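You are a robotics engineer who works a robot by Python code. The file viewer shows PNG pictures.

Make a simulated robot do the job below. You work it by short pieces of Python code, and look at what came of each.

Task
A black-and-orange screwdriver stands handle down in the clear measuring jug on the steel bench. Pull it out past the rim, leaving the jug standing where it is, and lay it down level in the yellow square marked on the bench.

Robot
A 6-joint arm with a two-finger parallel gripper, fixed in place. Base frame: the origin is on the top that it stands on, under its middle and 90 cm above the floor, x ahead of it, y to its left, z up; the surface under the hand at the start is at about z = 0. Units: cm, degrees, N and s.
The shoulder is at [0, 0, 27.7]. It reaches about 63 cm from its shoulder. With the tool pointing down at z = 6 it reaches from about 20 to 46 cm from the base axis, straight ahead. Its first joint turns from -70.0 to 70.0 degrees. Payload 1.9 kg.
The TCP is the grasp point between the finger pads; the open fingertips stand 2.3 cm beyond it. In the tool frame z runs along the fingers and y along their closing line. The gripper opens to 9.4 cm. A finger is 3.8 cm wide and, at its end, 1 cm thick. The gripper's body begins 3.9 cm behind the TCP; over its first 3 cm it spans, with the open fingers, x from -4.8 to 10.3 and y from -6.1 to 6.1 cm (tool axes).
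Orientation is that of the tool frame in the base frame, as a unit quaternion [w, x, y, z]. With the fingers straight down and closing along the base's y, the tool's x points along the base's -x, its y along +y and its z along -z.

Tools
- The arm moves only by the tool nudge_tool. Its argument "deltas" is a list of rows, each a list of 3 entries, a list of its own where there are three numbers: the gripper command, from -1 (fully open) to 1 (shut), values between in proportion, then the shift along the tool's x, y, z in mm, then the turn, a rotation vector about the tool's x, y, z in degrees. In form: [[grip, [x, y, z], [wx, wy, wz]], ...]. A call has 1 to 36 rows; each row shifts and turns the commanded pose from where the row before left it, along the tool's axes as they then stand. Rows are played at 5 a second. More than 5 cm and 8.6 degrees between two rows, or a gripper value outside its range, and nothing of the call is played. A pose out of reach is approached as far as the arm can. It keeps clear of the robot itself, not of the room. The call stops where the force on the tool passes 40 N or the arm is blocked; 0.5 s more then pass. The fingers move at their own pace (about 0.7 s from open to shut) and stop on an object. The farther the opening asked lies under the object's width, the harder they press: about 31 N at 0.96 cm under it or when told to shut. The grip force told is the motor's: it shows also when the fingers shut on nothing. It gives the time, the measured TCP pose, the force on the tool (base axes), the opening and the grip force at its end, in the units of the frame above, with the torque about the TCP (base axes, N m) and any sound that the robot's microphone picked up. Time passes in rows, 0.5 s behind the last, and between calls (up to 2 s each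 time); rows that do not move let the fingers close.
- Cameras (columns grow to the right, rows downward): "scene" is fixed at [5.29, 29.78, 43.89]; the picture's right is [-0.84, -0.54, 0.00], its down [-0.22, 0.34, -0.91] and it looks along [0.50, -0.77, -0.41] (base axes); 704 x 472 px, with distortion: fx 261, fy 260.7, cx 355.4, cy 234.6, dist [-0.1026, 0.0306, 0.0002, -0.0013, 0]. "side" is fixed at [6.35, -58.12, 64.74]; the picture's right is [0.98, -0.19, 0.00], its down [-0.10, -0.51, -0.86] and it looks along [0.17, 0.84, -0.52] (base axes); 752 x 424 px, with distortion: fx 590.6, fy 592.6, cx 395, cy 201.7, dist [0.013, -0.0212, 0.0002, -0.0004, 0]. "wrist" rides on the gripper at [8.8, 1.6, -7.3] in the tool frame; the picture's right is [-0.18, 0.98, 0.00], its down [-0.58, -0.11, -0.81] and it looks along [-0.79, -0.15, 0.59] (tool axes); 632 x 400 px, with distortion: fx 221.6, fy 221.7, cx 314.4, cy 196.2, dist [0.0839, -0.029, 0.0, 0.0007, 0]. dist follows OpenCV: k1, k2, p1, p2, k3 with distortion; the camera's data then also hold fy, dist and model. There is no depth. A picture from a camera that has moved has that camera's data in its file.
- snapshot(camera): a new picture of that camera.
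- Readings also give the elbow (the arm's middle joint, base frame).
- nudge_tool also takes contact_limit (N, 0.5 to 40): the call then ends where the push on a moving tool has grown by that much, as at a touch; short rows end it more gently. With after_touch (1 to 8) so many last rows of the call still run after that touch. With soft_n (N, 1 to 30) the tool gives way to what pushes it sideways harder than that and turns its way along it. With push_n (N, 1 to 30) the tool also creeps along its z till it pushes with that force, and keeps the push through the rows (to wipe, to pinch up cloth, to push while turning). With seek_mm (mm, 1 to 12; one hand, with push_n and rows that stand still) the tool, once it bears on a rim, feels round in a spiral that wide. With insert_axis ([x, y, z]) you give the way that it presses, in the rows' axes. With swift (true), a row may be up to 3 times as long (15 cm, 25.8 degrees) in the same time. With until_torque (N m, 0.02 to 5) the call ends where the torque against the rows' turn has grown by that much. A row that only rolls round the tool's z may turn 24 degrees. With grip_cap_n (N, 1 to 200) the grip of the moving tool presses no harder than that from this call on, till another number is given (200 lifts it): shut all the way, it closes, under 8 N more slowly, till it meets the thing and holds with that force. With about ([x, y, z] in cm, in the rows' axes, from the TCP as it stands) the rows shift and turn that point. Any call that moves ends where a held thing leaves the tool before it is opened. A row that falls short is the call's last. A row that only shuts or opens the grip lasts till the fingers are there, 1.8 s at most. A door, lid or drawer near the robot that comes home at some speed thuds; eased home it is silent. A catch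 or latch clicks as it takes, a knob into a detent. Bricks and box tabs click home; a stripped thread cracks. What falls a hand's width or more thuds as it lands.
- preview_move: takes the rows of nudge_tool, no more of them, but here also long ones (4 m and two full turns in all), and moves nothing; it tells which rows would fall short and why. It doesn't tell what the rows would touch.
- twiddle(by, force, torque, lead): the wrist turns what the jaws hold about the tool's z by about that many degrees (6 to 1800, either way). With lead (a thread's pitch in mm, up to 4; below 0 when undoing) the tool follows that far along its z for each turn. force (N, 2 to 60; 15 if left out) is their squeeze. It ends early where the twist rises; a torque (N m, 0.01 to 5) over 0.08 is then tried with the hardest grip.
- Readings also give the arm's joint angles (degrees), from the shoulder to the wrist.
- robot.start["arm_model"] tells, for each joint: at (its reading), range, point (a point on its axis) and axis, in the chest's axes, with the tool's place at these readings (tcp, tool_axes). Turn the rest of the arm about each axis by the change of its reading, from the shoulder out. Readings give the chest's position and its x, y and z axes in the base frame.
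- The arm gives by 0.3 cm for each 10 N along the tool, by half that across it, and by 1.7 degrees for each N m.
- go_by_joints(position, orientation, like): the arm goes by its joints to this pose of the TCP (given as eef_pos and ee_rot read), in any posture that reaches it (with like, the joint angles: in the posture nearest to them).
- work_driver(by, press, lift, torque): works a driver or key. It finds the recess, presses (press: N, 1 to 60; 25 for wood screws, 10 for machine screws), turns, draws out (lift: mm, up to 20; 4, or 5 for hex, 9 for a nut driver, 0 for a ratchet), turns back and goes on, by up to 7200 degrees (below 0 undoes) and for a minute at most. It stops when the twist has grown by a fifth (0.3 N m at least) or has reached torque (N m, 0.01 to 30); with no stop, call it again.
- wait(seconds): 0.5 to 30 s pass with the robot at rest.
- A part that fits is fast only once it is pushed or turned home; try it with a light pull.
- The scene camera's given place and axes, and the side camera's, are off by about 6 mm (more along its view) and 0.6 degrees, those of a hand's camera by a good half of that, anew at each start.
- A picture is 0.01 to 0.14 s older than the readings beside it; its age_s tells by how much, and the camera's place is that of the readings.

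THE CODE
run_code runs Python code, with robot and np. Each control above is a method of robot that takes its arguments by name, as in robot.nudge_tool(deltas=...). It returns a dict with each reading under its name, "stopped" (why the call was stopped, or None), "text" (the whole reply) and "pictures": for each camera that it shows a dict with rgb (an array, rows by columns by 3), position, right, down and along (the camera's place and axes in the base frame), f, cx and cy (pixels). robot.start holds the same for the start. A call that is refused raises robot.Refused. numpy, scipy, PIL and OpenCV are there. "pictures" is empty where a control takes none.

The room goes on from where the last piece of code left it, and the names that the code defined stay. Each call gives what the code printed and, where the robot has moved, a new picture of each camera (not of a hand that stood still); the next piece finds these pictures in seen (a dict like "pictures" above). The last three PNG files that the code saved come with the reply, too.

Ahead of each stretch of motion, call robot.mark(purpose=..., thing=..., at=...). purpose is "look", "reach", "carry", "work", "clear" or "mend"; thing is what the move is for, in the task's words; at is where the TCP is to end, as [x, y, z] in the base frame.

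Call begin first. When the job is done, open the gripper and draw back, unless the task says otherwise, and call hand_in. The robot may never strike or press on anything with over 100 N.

Request:
begin()

```text
The code runs in /workdir/runs/start0.
t: 0.0
eef_pos: [14.94, 21.68, 37.12]
ee_rot: [-0.002, 0.0, 1.0, 0.001]
ft_force: [1.0, 0.1, -0.2]
wrist_torque: [0.01, 0.03, -0.03]
opening: 9.38
gripper_force: 0.1
joint angles: [-55.4, 8.0, 0.0, 86.2, -32.3, 103.6, 23.0]
elbow: [3.7, 4.69, 53.01]
chest position: [0.03, -0.08, 27.68]
chest axes: [[1.0, 0.0, 0.0], [0.0, 1.0, 0.0], [0.0, 0.0, 1.0]]
at 0 s; pictures: scene, wrist, side
```

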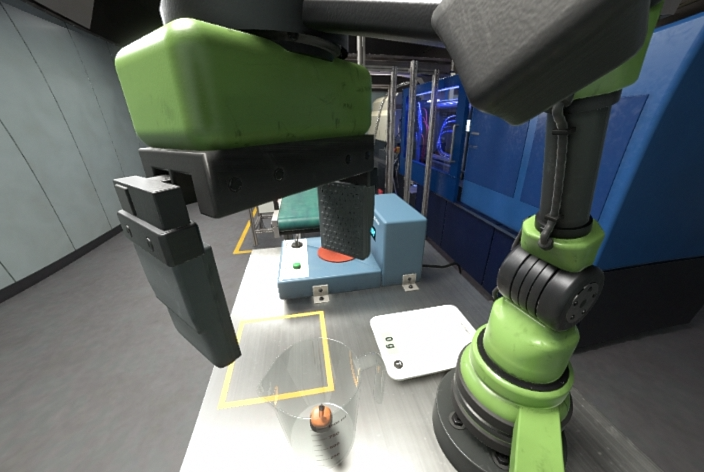

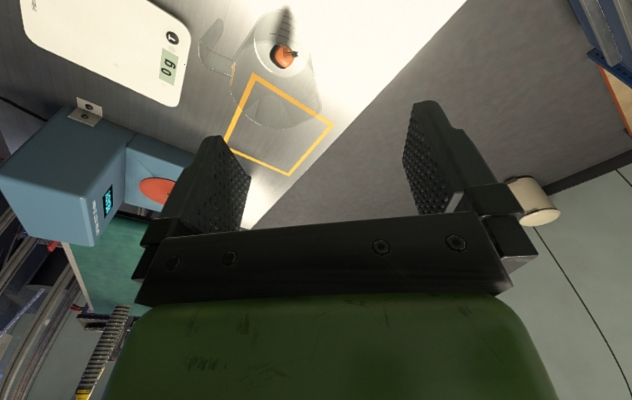

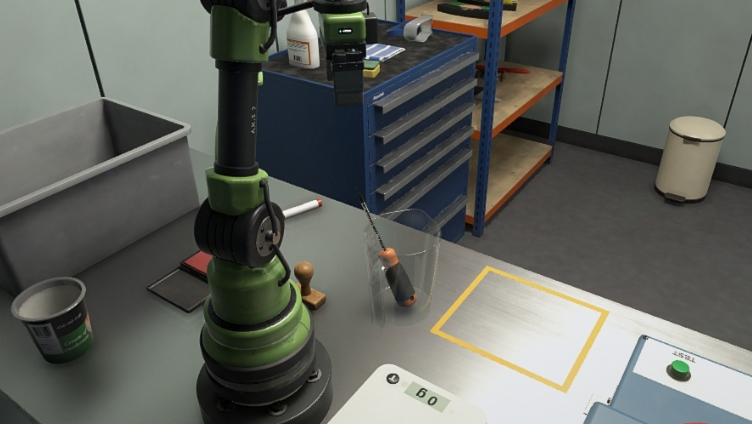

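```python
from PIL import Image
import cv2
S=robot.start
print(S.keys())
print(S['arm_model'])
for k,p in S['pictures'].items():
    print(k,{a:b for a,b in p.items() if a!='rgb'})
def crop(p,x0,y0,x1,y1,s,name):
    im=Image.fromarray(np.asarray(p['rgb']).astype(np.uint8)).crop((x0,y0,x1,y1)).resize(((x1-x0)*s,(y1-y0)*s),Image.BICUBIC)
    im.save(name)
P=S['pictures']
crop(P['side'],340,180,460,340,7,'a.png')
crop(P['scene'],250,325,400,472,7,'b.png')
crop(P['wrist'],190,0,350,140,7,'c.png')
```

```text
dict_keys(['stopped', 'text', 't', 'eef_pos', 'ee_rot', 'ft_force', 'wrist_torque', 'opening', 'gripper_force', 'joint angles', 'elbow', 'chest position', 'chest axes', 'pictures', 'arm_model'])
{'at': [-55.45, 7.98, 0.0, 86.23, -32.3, 103.58, 23.02], 'range': [[-68.0, 68.0], [-84.0, 118.0], [0.0, 0.0], [2.0, 147.0], [-164.0, 164.0], [-164.0, 164.0], [-172.0, 172.0]], 'point': [[0.0, 0.0, -10.7], [0.0, 0.0, 0.0], [0.61, 0.88, 7.65], [3.4, 4.93, 25.17], [7.16, 10.4, 27.13], [14.95, 21.7, 26.11], [14.94, 21.71, 20.11]], 'axis': [[0.0, 0.0, -1.0], [-0.8236, 0.5672, 0.0], [0.0, 0.0, 0.0], [-0.8236, 0.5672, 0.0], [0.5656, 0.8214, -0.0735], [-0.3392, 0.7979, -0.4983], [-0.0015, 0.0018, -1.0]], 'slides': [False, False, False, False, False, False, False], 'tcp': [14.92, 21.73, 9.41], 'tool_axes': [[-1.0, 0.0003, 0.0015], [0.0003, 1.0, 0.0018], [-0.0015, 0.0018, -1.0]]}
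scene {'position': array([ 5.29, 29.78, 43.89]), 'right': array([-0.8405, -0.5418,  0.    ]), 'down': array([-0.2201,  0.3414, -0.9138]), 'along': array([ 0.4951, -0.768 , -0.4062]), 'f': 261.0, 'cx': 355.4, 'cy': 234.6, 'fy': 260.7, 'dist': array([-0.1026,  0.0306,  0.0002, -0.0013,  0.    ]), 'model': 'radial', 'age_s': 0.035}
wrist {'position': array([ 6.13, 23.42, 44.37]), 'right': array([0.1846, 0.9829, 0.0013]), 'down': array([ 0.583 , -0.1106,  0.8049]), 'along': array([ 0.7912, -0.1478, -0.5934]), 'f': 221.6, 'cx': 314.4, 'cy': 196.2, 'fy': 221.7, 'dist': array([ 0.0839, -0.029 ,  0.    ,  0.0007,  0.    ]), 'model': 'radial', 'age_s': 0.055}
side {'position': array([  6.35, -58.12,  64.74]), 'right': array([ 0.9809, -0.1944,  0.    ]), 'down': array([-0.1005, -0.5069, -0.8561]), 'along': array([ 0.1664,  0.8398, -0.5168]), 'f': 590.6, 'cx': 395.0, 'cy': 201.7, 'fy': 592.6, 'dist': array([ 0.013 , -0.0212,  0.0002, -0.0004,  0.    ]), 'model': 'radial', 'age_s': 0.082}
at 0 s; pictures: a.png, b.png, c.png
```

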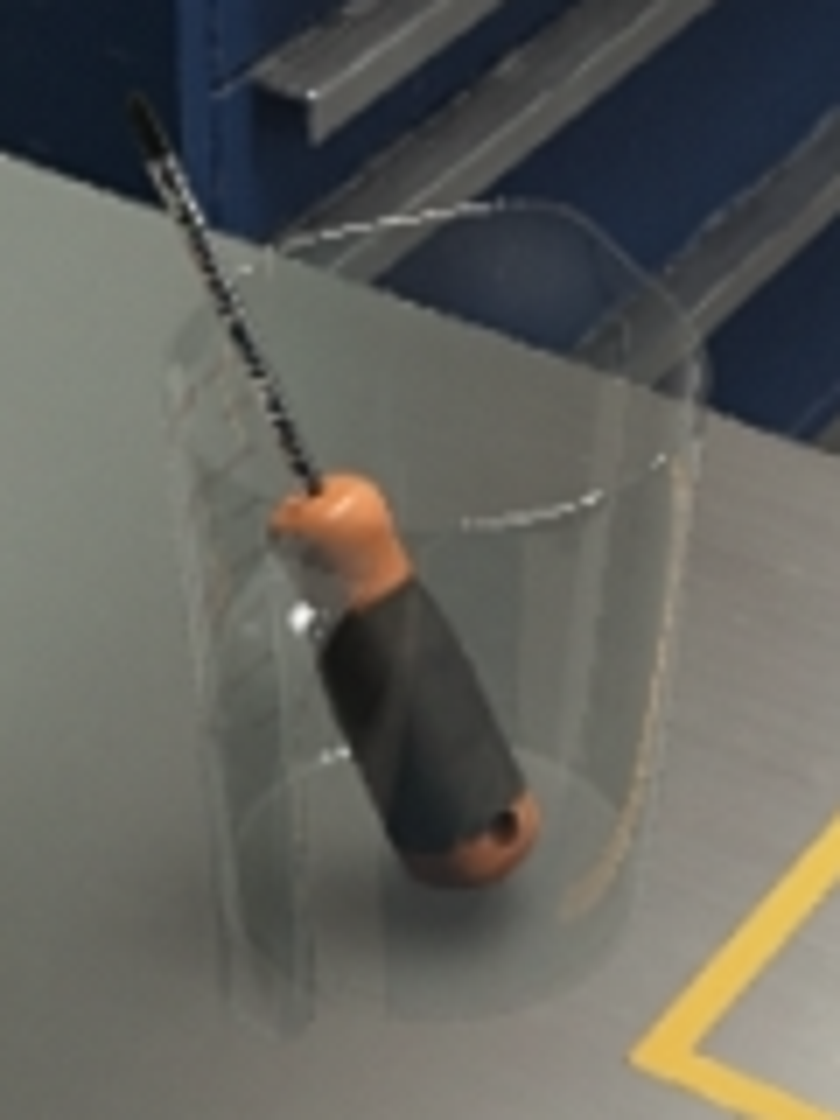

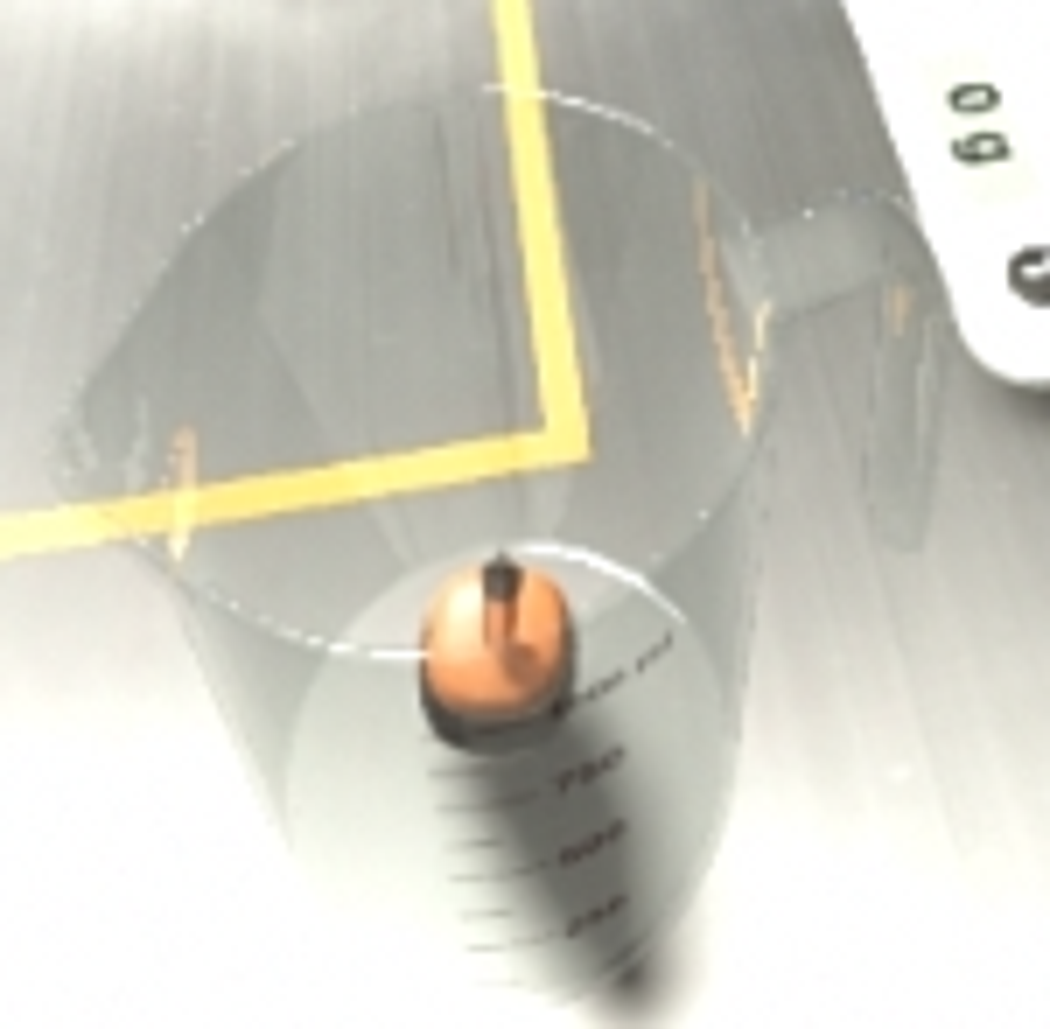

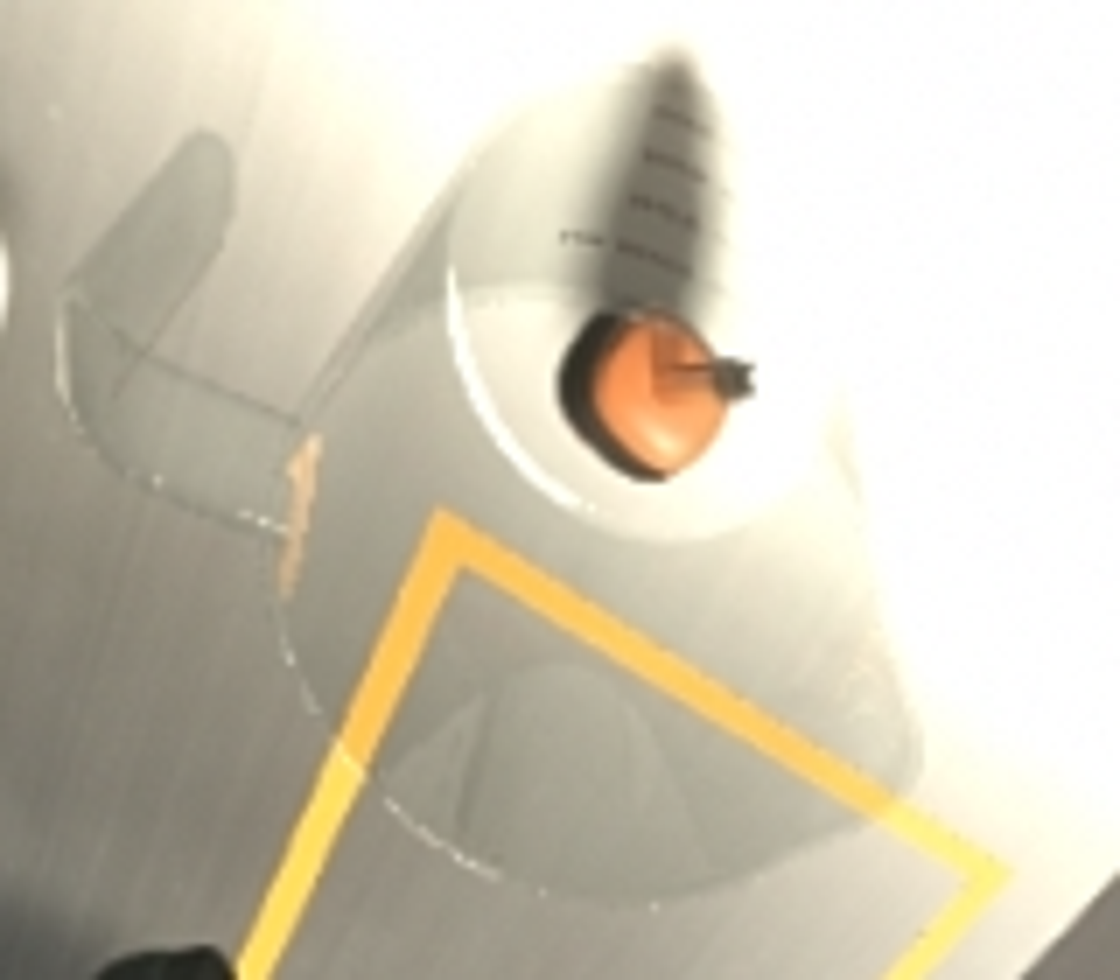

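```python
from scipy.spatial.transform import Rotation as Rot
np.set_printoptions(precision=2,suppress=True)
def Kmat(p): return np.array([[p['f'],0,p['cx']],[0,p['fy'],p['cy']],[0,0,1.]])
def ray(p,uv):
    n=cv2.undistortPointsIter(np.array([[uv]],float),Kmat(p),np.array(p['dist'],float),None,None,(3,100,1e-9))[0,0]
    d=n[0]*p['right']+n[1]*p['down']+p['along']
    return np.array(p['position'],float),d/np.linalg.norm(d)
def proj(p,X):
    X=np.atleast_2d(X)-p['position']
    Xc=np.stack([X@p['right'],X@p['down'],X@p['along']],1)
    return cv2.projectPoints(Xc,np.zeros(3),np.zeros(3),Kmat(p),np.array(p['dist'],float))[0][:,0]
def onz(p,uv,z=0):
    o,d=ray(p,uv); return o+d*(z-o[2])/d[2]
def tri(lst):
    A=np.zeros((3,3));b=np.zeros(3);rs=[]
    for p,uv in lst:
        o,d=ray(p,uv);M=np.eye(3)-np.outer(d,d);A+=M;b+=M@o;rs.append((o,M))
    X=np.linalg.solve(A,b)
    return X,np.array([np.linalg.norm(M@(X-o)) for o,M in rs])
def c2(x0,y0,s): return lambda X,Y:(x0+(X+.5)/s-.5,y0+(Y+.5)/s-.5)
A=c2(340,180,7);B=c2(250,325,7);C=c2(190,0,7)
sd,sc,wr=P['side'],P['scene'],P['wrist']
print('tip',tri([(sd,A(135,92)),(sc,B(502,565)),(wr,C(745,378))]))
print('neck',tri([(sd,A(315,492)),(sc,B(498,635)),(wr,C(665,385))]))
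print('butt',tri([(sd,A(478,865)),(sc,B(497,665)),(wr,C(632,395))]))
print('corner',tri([(sd,A(630,1058)),(sc,B(590,460)),(wr,C(440,507))]))
print(onz(sd,A(630,1058)),onz(sc,B(590,460)),onz(wr,C(440,507)))
for a,b,c in [((487,265),(218,408),(334,124)),((610,311),(239,320),(290,176)),((565,392),(323,311),(222,143))]:
    print(tri([(sd,a),(sc,b),(wr,c)]),onz(sd,a),onz(sc,b),onz(wr,c))
print('spout',tri([(sd,A(540,203)),(sc,B(55,450)),(wr,C(920,770))]))
crop(sd,420,250,630,410,5,'a.png')
crop(sc,205,295,355,420,7,'b.png')
crop(wr,205,60,345,190,7,'c.png')
```

```text
tip (array([15.9 , 19.34, 19.42]), array([0.19, 0.5 , 0.6 ]))
neck (array([19.2 , 16.39, 10.32]), array([0.23, 0.54, 0.67]))
butt (array([22.5 , 13.52,  1.43]), array([0.19, 0.8 , 0.9 ]))
corner (array([24.5,  7.6,  0.4]), array([0.32, 0.61, 0.71]))
[24.95  8.01  0.  ] [24.73  6.71  0.  ] [24.29  8.15  0.  ]
(array([38.42, 21.35,  0.64]), array([0.39, 0.7 , 0.85])) [39.18 22.29  0.  ] [39.02 20.5   0.  ] [38.34 22.07  0.  ]
(array([54.07,  6.19,  0.45]), array([0.3 , 0.88, 1.  ])) [54.78  6.75  0.  ] [54.84  4.94  0.  ] [53.9   7.06  0.  ]
(array([39.63, -7.58,  0.19]), array([0.6 , 1.03, 1.24])) [40.4  -7.28  0.  ] [40.01 -9.08  0.  ] [38.84 -6.29  0.  ]
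spout (array([25.28, 20.25, 14.95]), array([0.18, 0.73, 0.81]))
at 0 s; pictures: a.png, b.png, c.png
```

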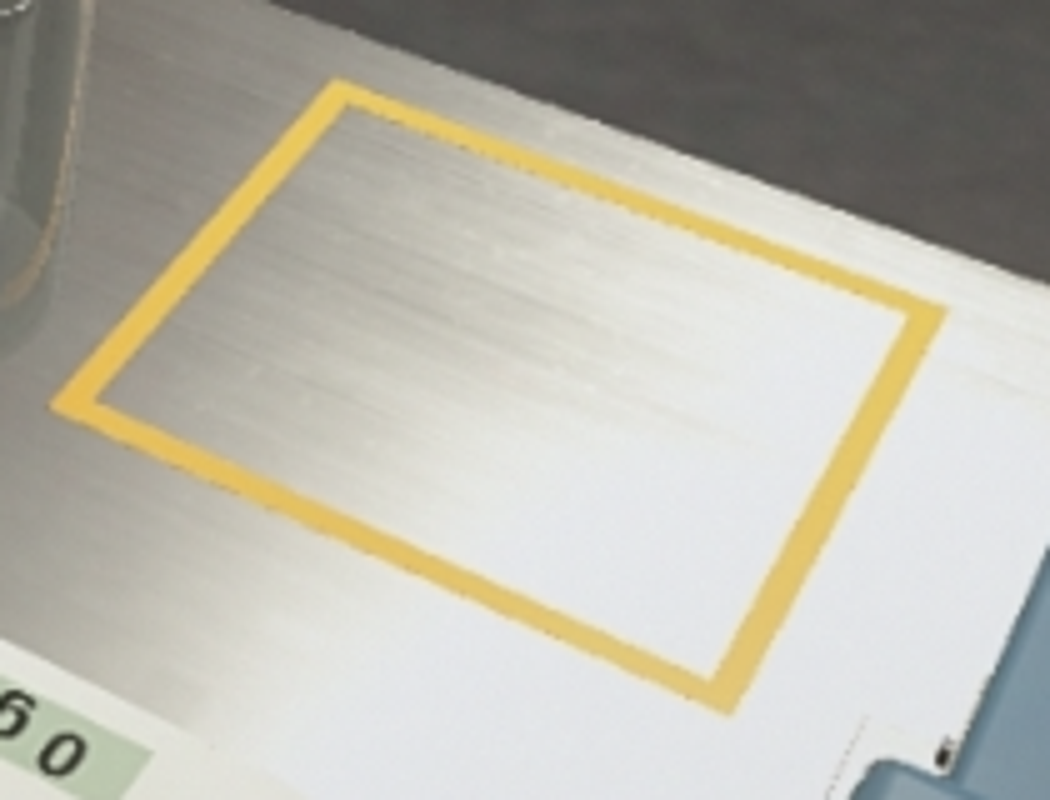

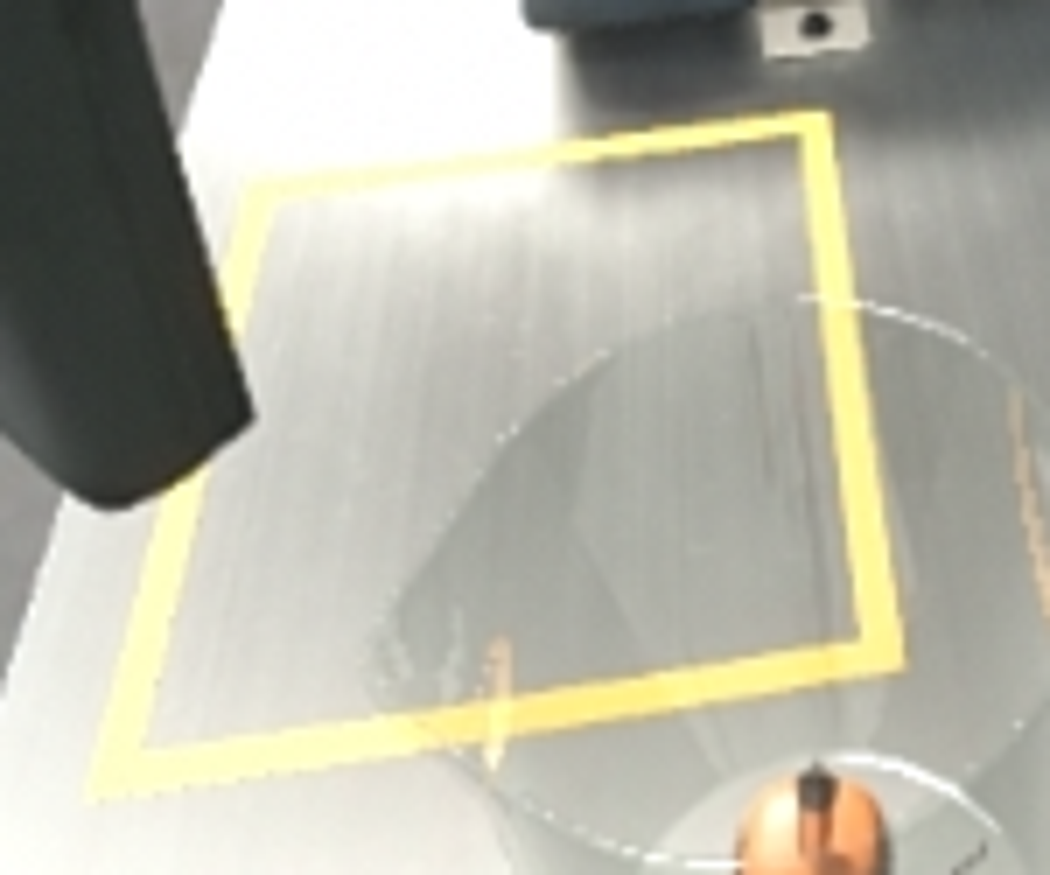

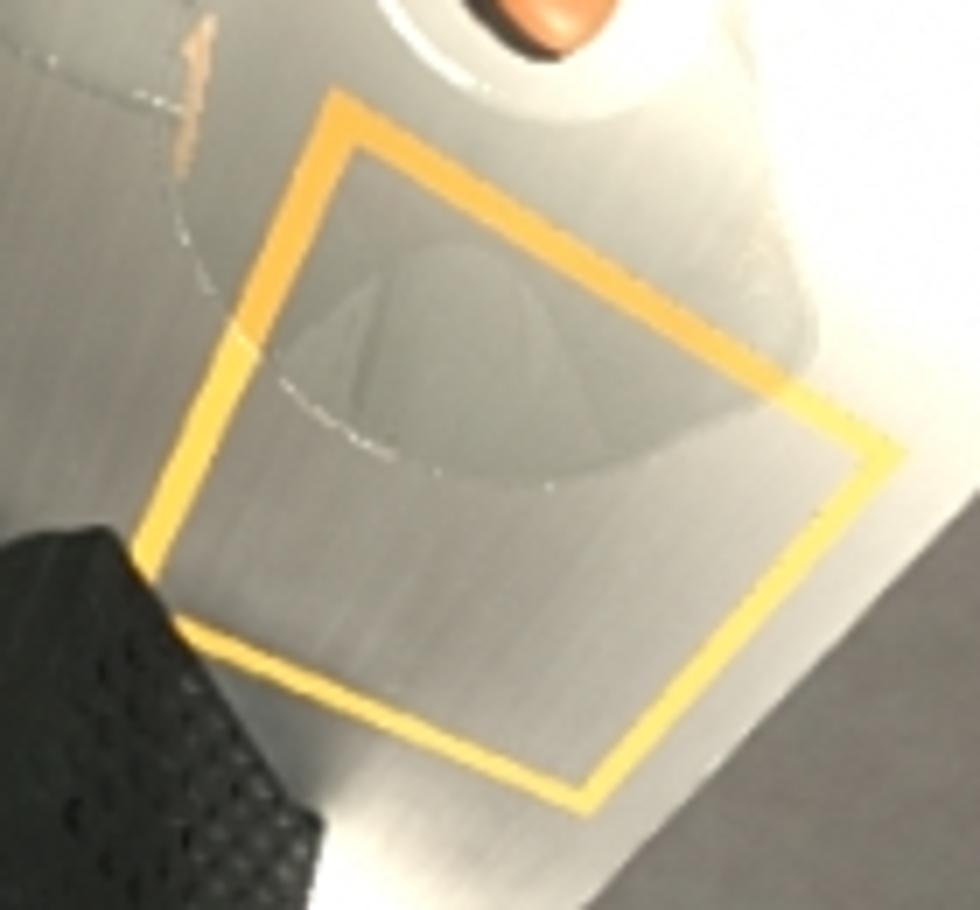

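```python
crop(sd,300,0,400,120,8,'a.png')
crop(sc,100,130,400,380,4,'b.png')
crop(wr,120,80,560,320,3,'c.png')
```

```text
at 0 s; pictures: a.png, b.png, c.png
```

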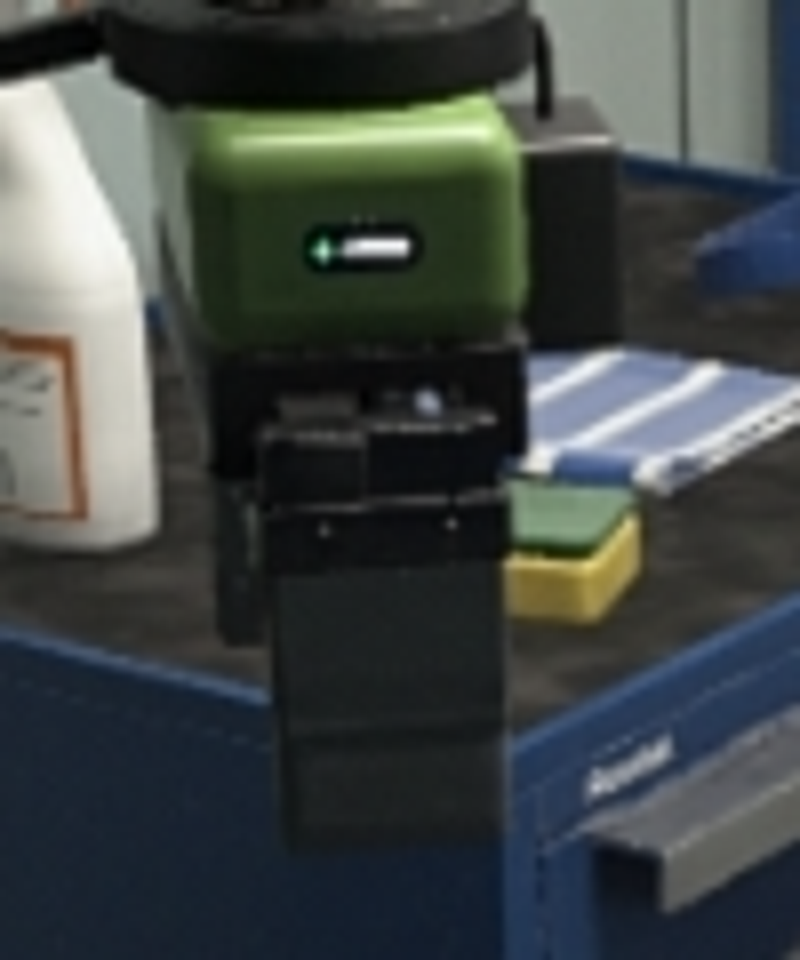

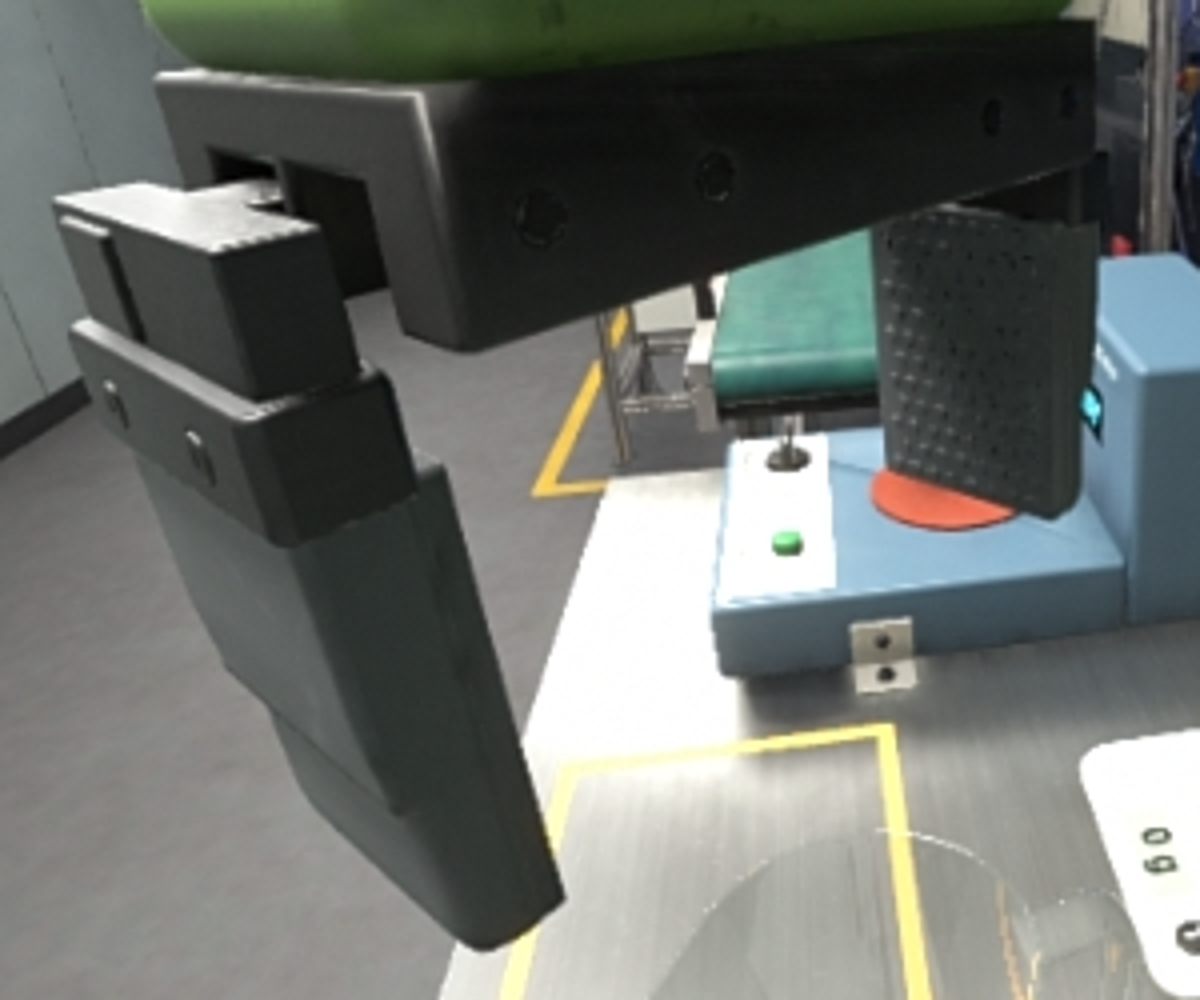

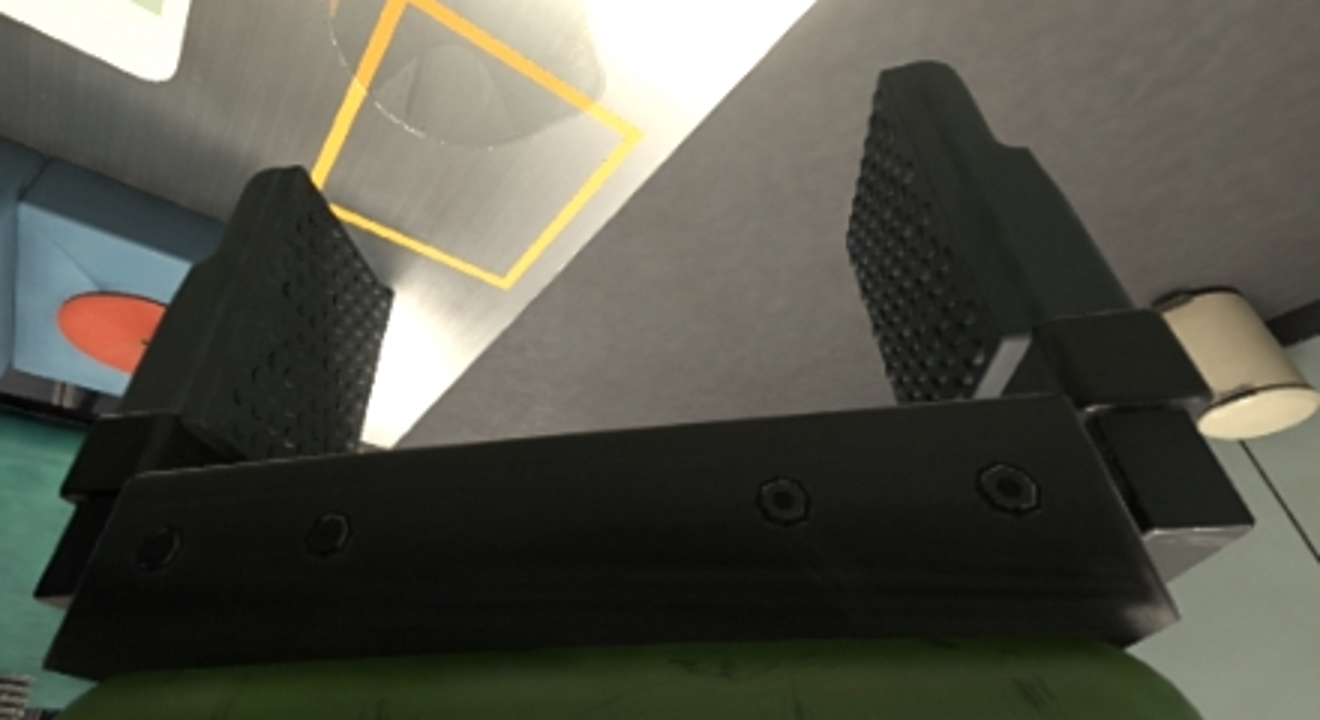

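```python
crop(sd,320,300,752,424,3,'a.png')
crop(sc,265,215,490,390,5,'b.png')
crop(wr,0,0,220,260,4,'c.png')
```

```text
at 0 s; pictures: a.png, b.png, c.png
```

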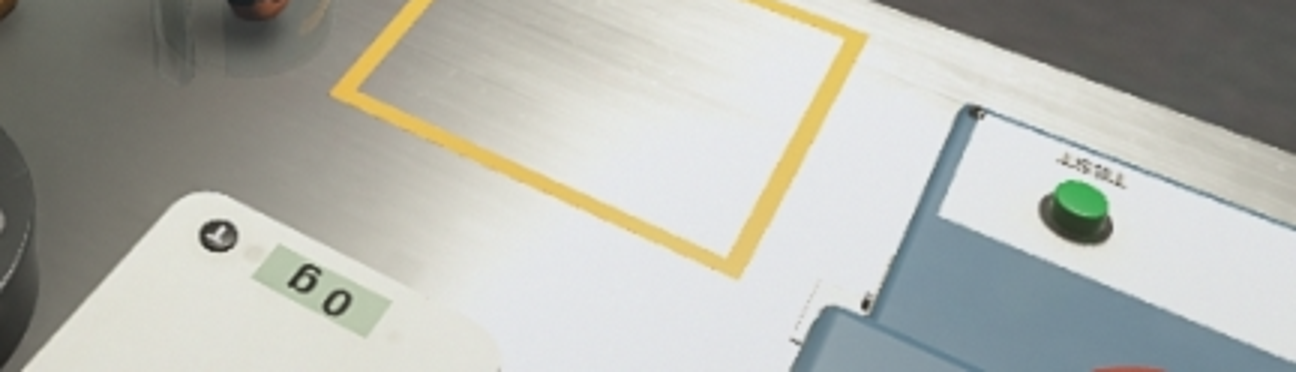

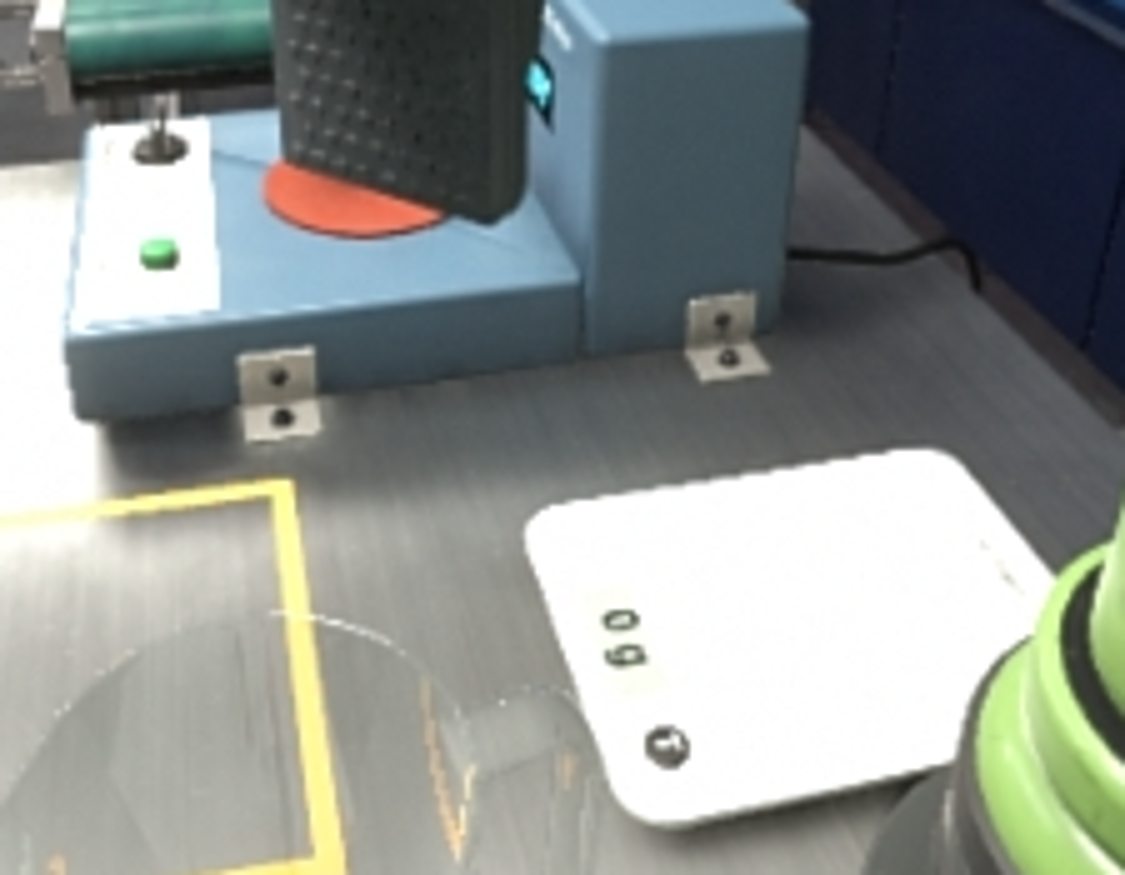

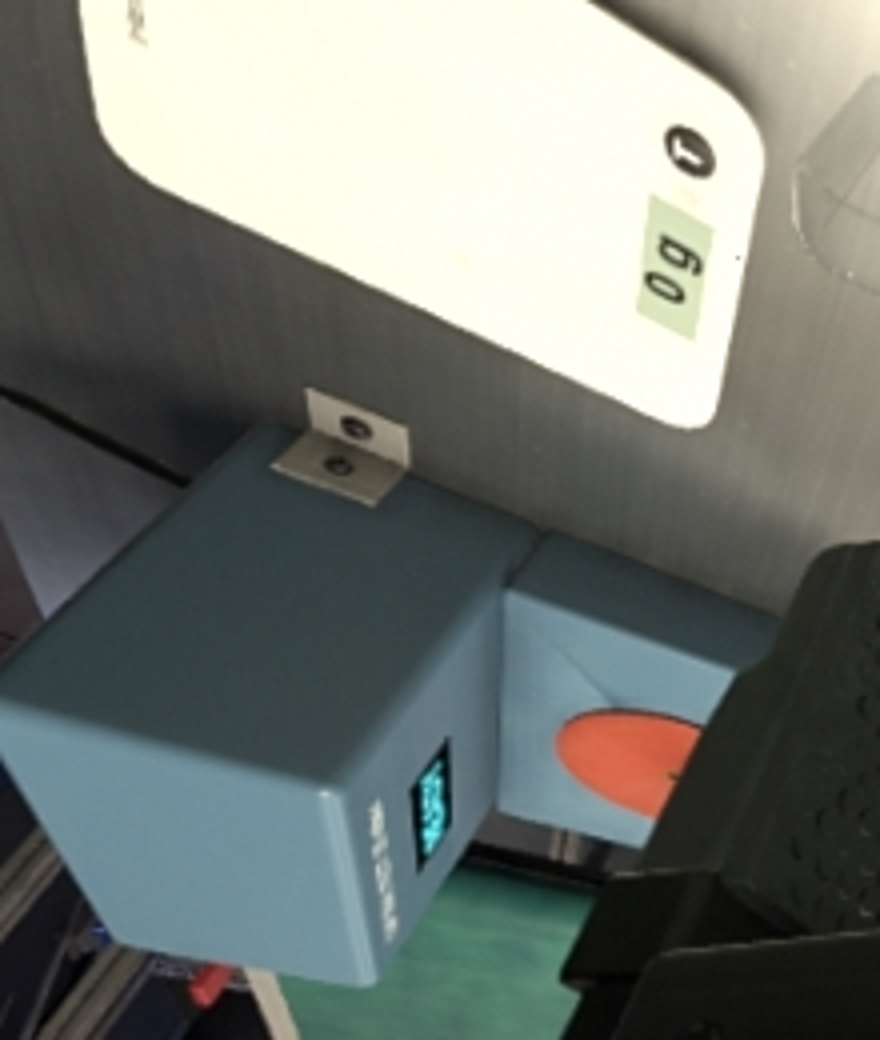

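```python
from scipy.optimize import least_squares
def RofQ(q): return Rot.from_quat([q[1],q[2],q[3],q[0]]).as_matrix()
def corr(p,c):
    Rm=np.stack([p['right'],p['down'],p['along']],1)
    q=dict(p); q['position']=p['position']+Rm@c[:3]
    R2=Rm@Rot.from_rotvec(np.radians(c[3:])).as_matrix()
    q['right'],q['down'],q['along']=R2.T
    return q
A2=c2(420,250,5);B2=c2(205,295,7);C2=c2(205,60,7)
A3=c2(300,0,8);B3=c2(100,130,4);C3=c2(120,80,3)
A4=c2(320,300,3);B4=c2(265,215,5);C4=c2(0,0,4)
pts={
'o1':dict(sd=A2(49,405),sc=B2(905,668),wr=C2(335,87)),
'o2':dict(sd=A2(336,77),sc=B2(88,803),wr=C2(908,453)),
'o3':dict(sd=A2(948,309),sc=B2(247,180),wr=C2(587,818)),
'o4':dict(sd=A2(731,716),sc=B2(830,111)),
'i1':dict(sd=A2(95,402),sc=B2(860,637),wr=C2(357,149)),
'i2':dict(sd=A2(348,103),sc=B2(141,752),wr=C2(864,459)),
'i3':dict(sd=A2(908,317),sc=B2(279,202),wr=C2(580,789)),
'i4':dict(sd=A2(710,680),sc=B2(799,135)),
'tip':dict(sd=A(135,94),sc=B(502,568),wr=C(745,378)),
'neck':dict(sd=A(315,492),sc=B(498,635),wr=C(665,385)),
'T':dict(sd=A4(218,236),sc=B4(667,747),wr=C4(689,152)),
'0':dict(sd=A4(337,302),sc=B4(620,620),wr=C4(665,287)),
'btn':dict(sd=A4(1080,200),sc=B4(158,249)),
'scr':dict(sc=B4(729,357),wr=C4(356,427)),
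'scr2':dict(sc=B4(723,320),wr=C4(339,465)),
'wh':dict(sd=A4(939,215),sc=B4(220,309)),
's1':dict(sc=B3(541,217),wr=C3(1008,488)),
's2':dict(sc=B3(714,175),wr=C3(783,500)),
's3':dict(sc=B3(992,116),wr=C3(328,535)),
's4':dict(sc=B3(1067,101),wr=C3(157,548)),
}
p0=np.array(S['eef_pos']);R0=RofQ(S['ee_rot'])
def T0(v): return p0+R0@np.array(v)
known=[('wr',C3(303,166),T0([1.85,-4.69,2.3])),('wr',C3(394,291),T0([-1.85,-4.69,2.3])),('wr',C3(880,71),T0([1.85,4.69,2.3])),('wr',C3(846,240),T0([-1.85,4.69,2.3])),
('sc',B3(566,900),T0([1.85,4.69,2.3])),('sc',B3(1053,520),T0([1.85,-4.69,2.3])),('sc',B3(886,470),T0([-1.85,-4.69,2.3])),
('sd',A3(394,852),T0([0,-5.6,2.25]))]
cams={'sd':sd,'sc':sc,'wr':wr}
for c,uv,X in known: print(c,np.array(uv),proj(cams[c],X))
names=list(pts)
X0=np.array([tri([(cams[c],uv) for c,uv in pts[n].items()])[0] for n in names])
def res(v):
    cs={k:corr(cams[k],v[6*i:6*i+6]) for i,k in enumerate(cams)}
    X=v[18:].reshape(-1,3);r=[]
    for i,k in enumerate(cams):
        s=0.55 if k=='wr' else 1
        r+=list(v[6*i:6*i+6]/(s*np.array([.4,.4,.6,.4,.4,.4])))
    for n,x in zip(names,X):
        for c,uv in pts[n].items(): r+=list((proj(cs[c],x)[0]-uv)/(0.7 if n in('tip','neck') else 0.35))
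        if n[0] in 'oi': r.append(x[2]/0.05)
    for c,uv,x in known: r+=list((proj(cs[c],x)[0]-uv)/{'wr':1.2,'sc':3,'sd':0.8}[c])
    return np.array(r)
sol=least_squares(res,np.r_[np.zeros(18),X0.ravel()])
print(sol.cost,len(sol.fun));print(sol.x[:18].reshape(3,6))
CC={k:sol.x[6*i:6*i+6] for i,k in enumerate(cams)}
cs={k:corr(cams[k],CC[k]) for k in cams}
XX=dict(zip(names,sol.x[18:].reshape(-1,3)))
for n in names: print(n,XX[n])
for c,uv,X in known: print(c,np.array(uv)-proj(cs[c],X))
```

```text
wr [220.67 135.  ] [[220.58 141.75]]
wr [251.   176.67] [[249.78 184.63]]
wr [413.   103.33] [[402.67 112.74]]
wr [401.67 159.67] [[394.2  166.59]]
sc [241.12 354.62] [[239.38 367.38]]
sc [362.88 259.62] [[361.08 267.73]]
sc [321.12 247.12] [[318.35 253.7 ]]
sd [348.81 106.06] [[350.16 105.16]]
25.077810578548007 142
[[ 0.13 -0.18 -0.25 -0.2  -0.02  0.33]
 [ 0.14  0.37 -0.28 -0.2  -0.76  0.32]
 [-0.19  0.28  0.43 -0.12 -0.17 -0.07]]
o1 [24.83  7.67  0.01]
o2 [38.98 21.69  0.01]
o3 [54.47  6.1   0.02]
o4 [40.25 -7.92  0.03]
i1 [26.36  7.59 -0.01]
i2 [38.97 20.2   0.02]
i3 [52.96  6.06 -0.04]
i4 [40.32 -6.51 -0.03]
tip [16.13 19.4  19.09]
neck [19.46 16.48  9.98]
T [17.06 -2.16  1.86]
0 [21.47 -6.88  1.83]
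btn [ 52.82 -12.35   7.14]
scr [ 24.84 -26.51   2.13]
scr2 [ 25.99 -28.09   3.24]
wh [ 47.2  -11.02   6.03]
s1 [12.36 25.58 41.92]
s2 [12.37 23.82 41.91]
s3 [12.36 19.51 41.92]
s4 [12.41 17.66 41.88]
wr [[-0.91  1.29]]
wr [[-0.56 -2.8 ]]
wr [[1.   1.24]]
wr [[ 0.59 -0.68]]
sc [[-2.26  0.3 ]]
sc [[ 0.37 -1.12]]
sc [[ 0.56 -0.57]]
sd [[-0.11  1.13]]
at 0 s; pictures: none, as the robot has not moved
```

```python
def res2(v):
    X=v[18:].reshape(-1,3)
    return np.r_[res(v),(X[names.index('scr')][2]-0.35)/0.15]
sol=least_squares(res2,sol.x);print(sol.cost);print(sol.x[:18].reshape(3,6))
CC={k:sol.x[6*i:6*i+6] for i,k in enumerate(cams)}
cs={k:corr(cams[k],CC[k]) for k in cams}
XX=dict(zip(names,sol.x[18:].reshape(-1,3)))
for n in names[:10]: print(n,XX[n])
rim=[('sd',A(*q)) for q in [(470,525),(540,515),(600,497),(660,460),(705,380),(165,375),(240,272),(320,238)]]+[('sc',B(*q)) for q in [(490,88),(580,100),(650,130),(740,222),(703,515),(400,655),(300,637),(235,605),(285,147)]]+[('wr',C(*q)) for q in [(290,660),(390,805),(470,862),(545,892),(655,907),(500,287),(400,320)]]
def rr(v): return [np.linalg.norm(onz(cs[c],uv,v[2])[:2]-v[:2])-v[3] for c,uv in rim]
s=least_squares(rr,[21,15,14.7,5.7]);print('rim',s.x,s.fun);RIM=s.x
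bot=[('sc',B(*q)) for q in [(530,547),(600,562),(680,615),(290,780),(340,630),(420,565)]]+[('wr',C(*q)) for q in [(452,290),(480,410),(560,495),(680,542),(780,510)]]+[('sd',A(*q)) for q in [(335,755),(560,765),(240,830)]]
def rb(v): return [np.linalg.norm(onz(cs[c],uv,v[2])[:2]-v[:2])-v[3] for c,uv in bot]
s=least_squares(rb,[21,15,.5,4.7]);print('bot',s.x,s.fun)
butt=tri([(cs['sd'],A(482,872)),(cs['sc'],B(497,675)),(cs['wr'],C(625,397))]);print(butt)
tip=XX['tip'];neck=XX['neck']
u=tip-butt[0];L=np.linalg.norm(u);u/=L;print(u,L,(tip-neck)/np.linalg.norm(tip-neck),np.degrees(np.arccos(u[2])),np.degrees(np.arctan2(u[1],u[0])))
# rectified side view of the screwdriver
def rect(p,tip,u,name=None,s=50,l0=-1,l1=22,w=3):
    v=np.cross(u,tip-p['position']);v/=np.linalg.norm(v)
    a,b=np.meshgrid(np.arange(l0,l1,1/s),np.arange(-w,w,1/s))
    X=tip-a[...,None]*u+b[...,None]*v
    uv=proj(p,X.reshape(-1,3)).reshape(a.shape+(2,)).astype(np.float32)
    im=cv2.remap(np.asarray(p['rgb']).astype(np.uint8),uv[...,0],uv[...,1],cv2.INTER_CUBIC)
    for k in range(l0,l1):
        for j in range(-w,w): cv2.circle(im,((k-l0)*s,(j+w)*s),2,(0,255,0) if k%5 else (255,0,0),-1)
    if name: Image.fromarray(im).save(name)
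    return im
rect(cs['sd'],tip,u,'a.png');
crop(sc,303,398,339,438,22,'b.png');crop(wr,264,38,304,74,22,'c.png')
```

```text
26.088661476995643
[[ 0.11 -0.17 -0.23 -0.2   0.    0.33]
 [ 0.14  0.36 -0.24 -0.23 -0.76  0.34]
 [-0.19  0.28  0.43 -0.14 -0.19 -0.09]]
o1 [24.84  7.67  0.01]
o2 [39.   21.68  0.01]
o3 [54.48  6.09  0.02]
o4 [40.26 -7.92  0.03]
i1 [26.37  7.58 -0.01]
i2 [38.99 20.19  0.02]
i3 [52.97  6.05 -0.03]
i4 [40.32 -6.51 -0.03]
tip [16.14 19.39 19.09]
neck [19.47 16.47  9.98]
rim [21.88 14.43 14.45  5.86] [-0.06 -0.04  0.01 -0.02 -0.03  0.01 -0.09 -0.07  0.08  0.06  0.   -0.09
 -0.03  0.03  0.01 -0.01  0.04 -0.01 -0.04 -0.03 -0.03  0.1   0.15  0.07]
bot [21.97 14.51  0.19  4.83] [-0.03 -0.04  0.08 -0.17  0.12  0.16 -0.06  0.03 -0.19 -0.02  0.14 -0.03
 -0.07  0.07]
(array([22.88, 13.55,  0.78]), array([0.09, 0.08, 0.05]))
[-0.33  0.29  0.9 ] 20.366675023019937 [-0.33  0.29  0.9 ] 25.970527158882902 139.03103486348436
at 0 s; pictures: a.png, b.png, c.png
```

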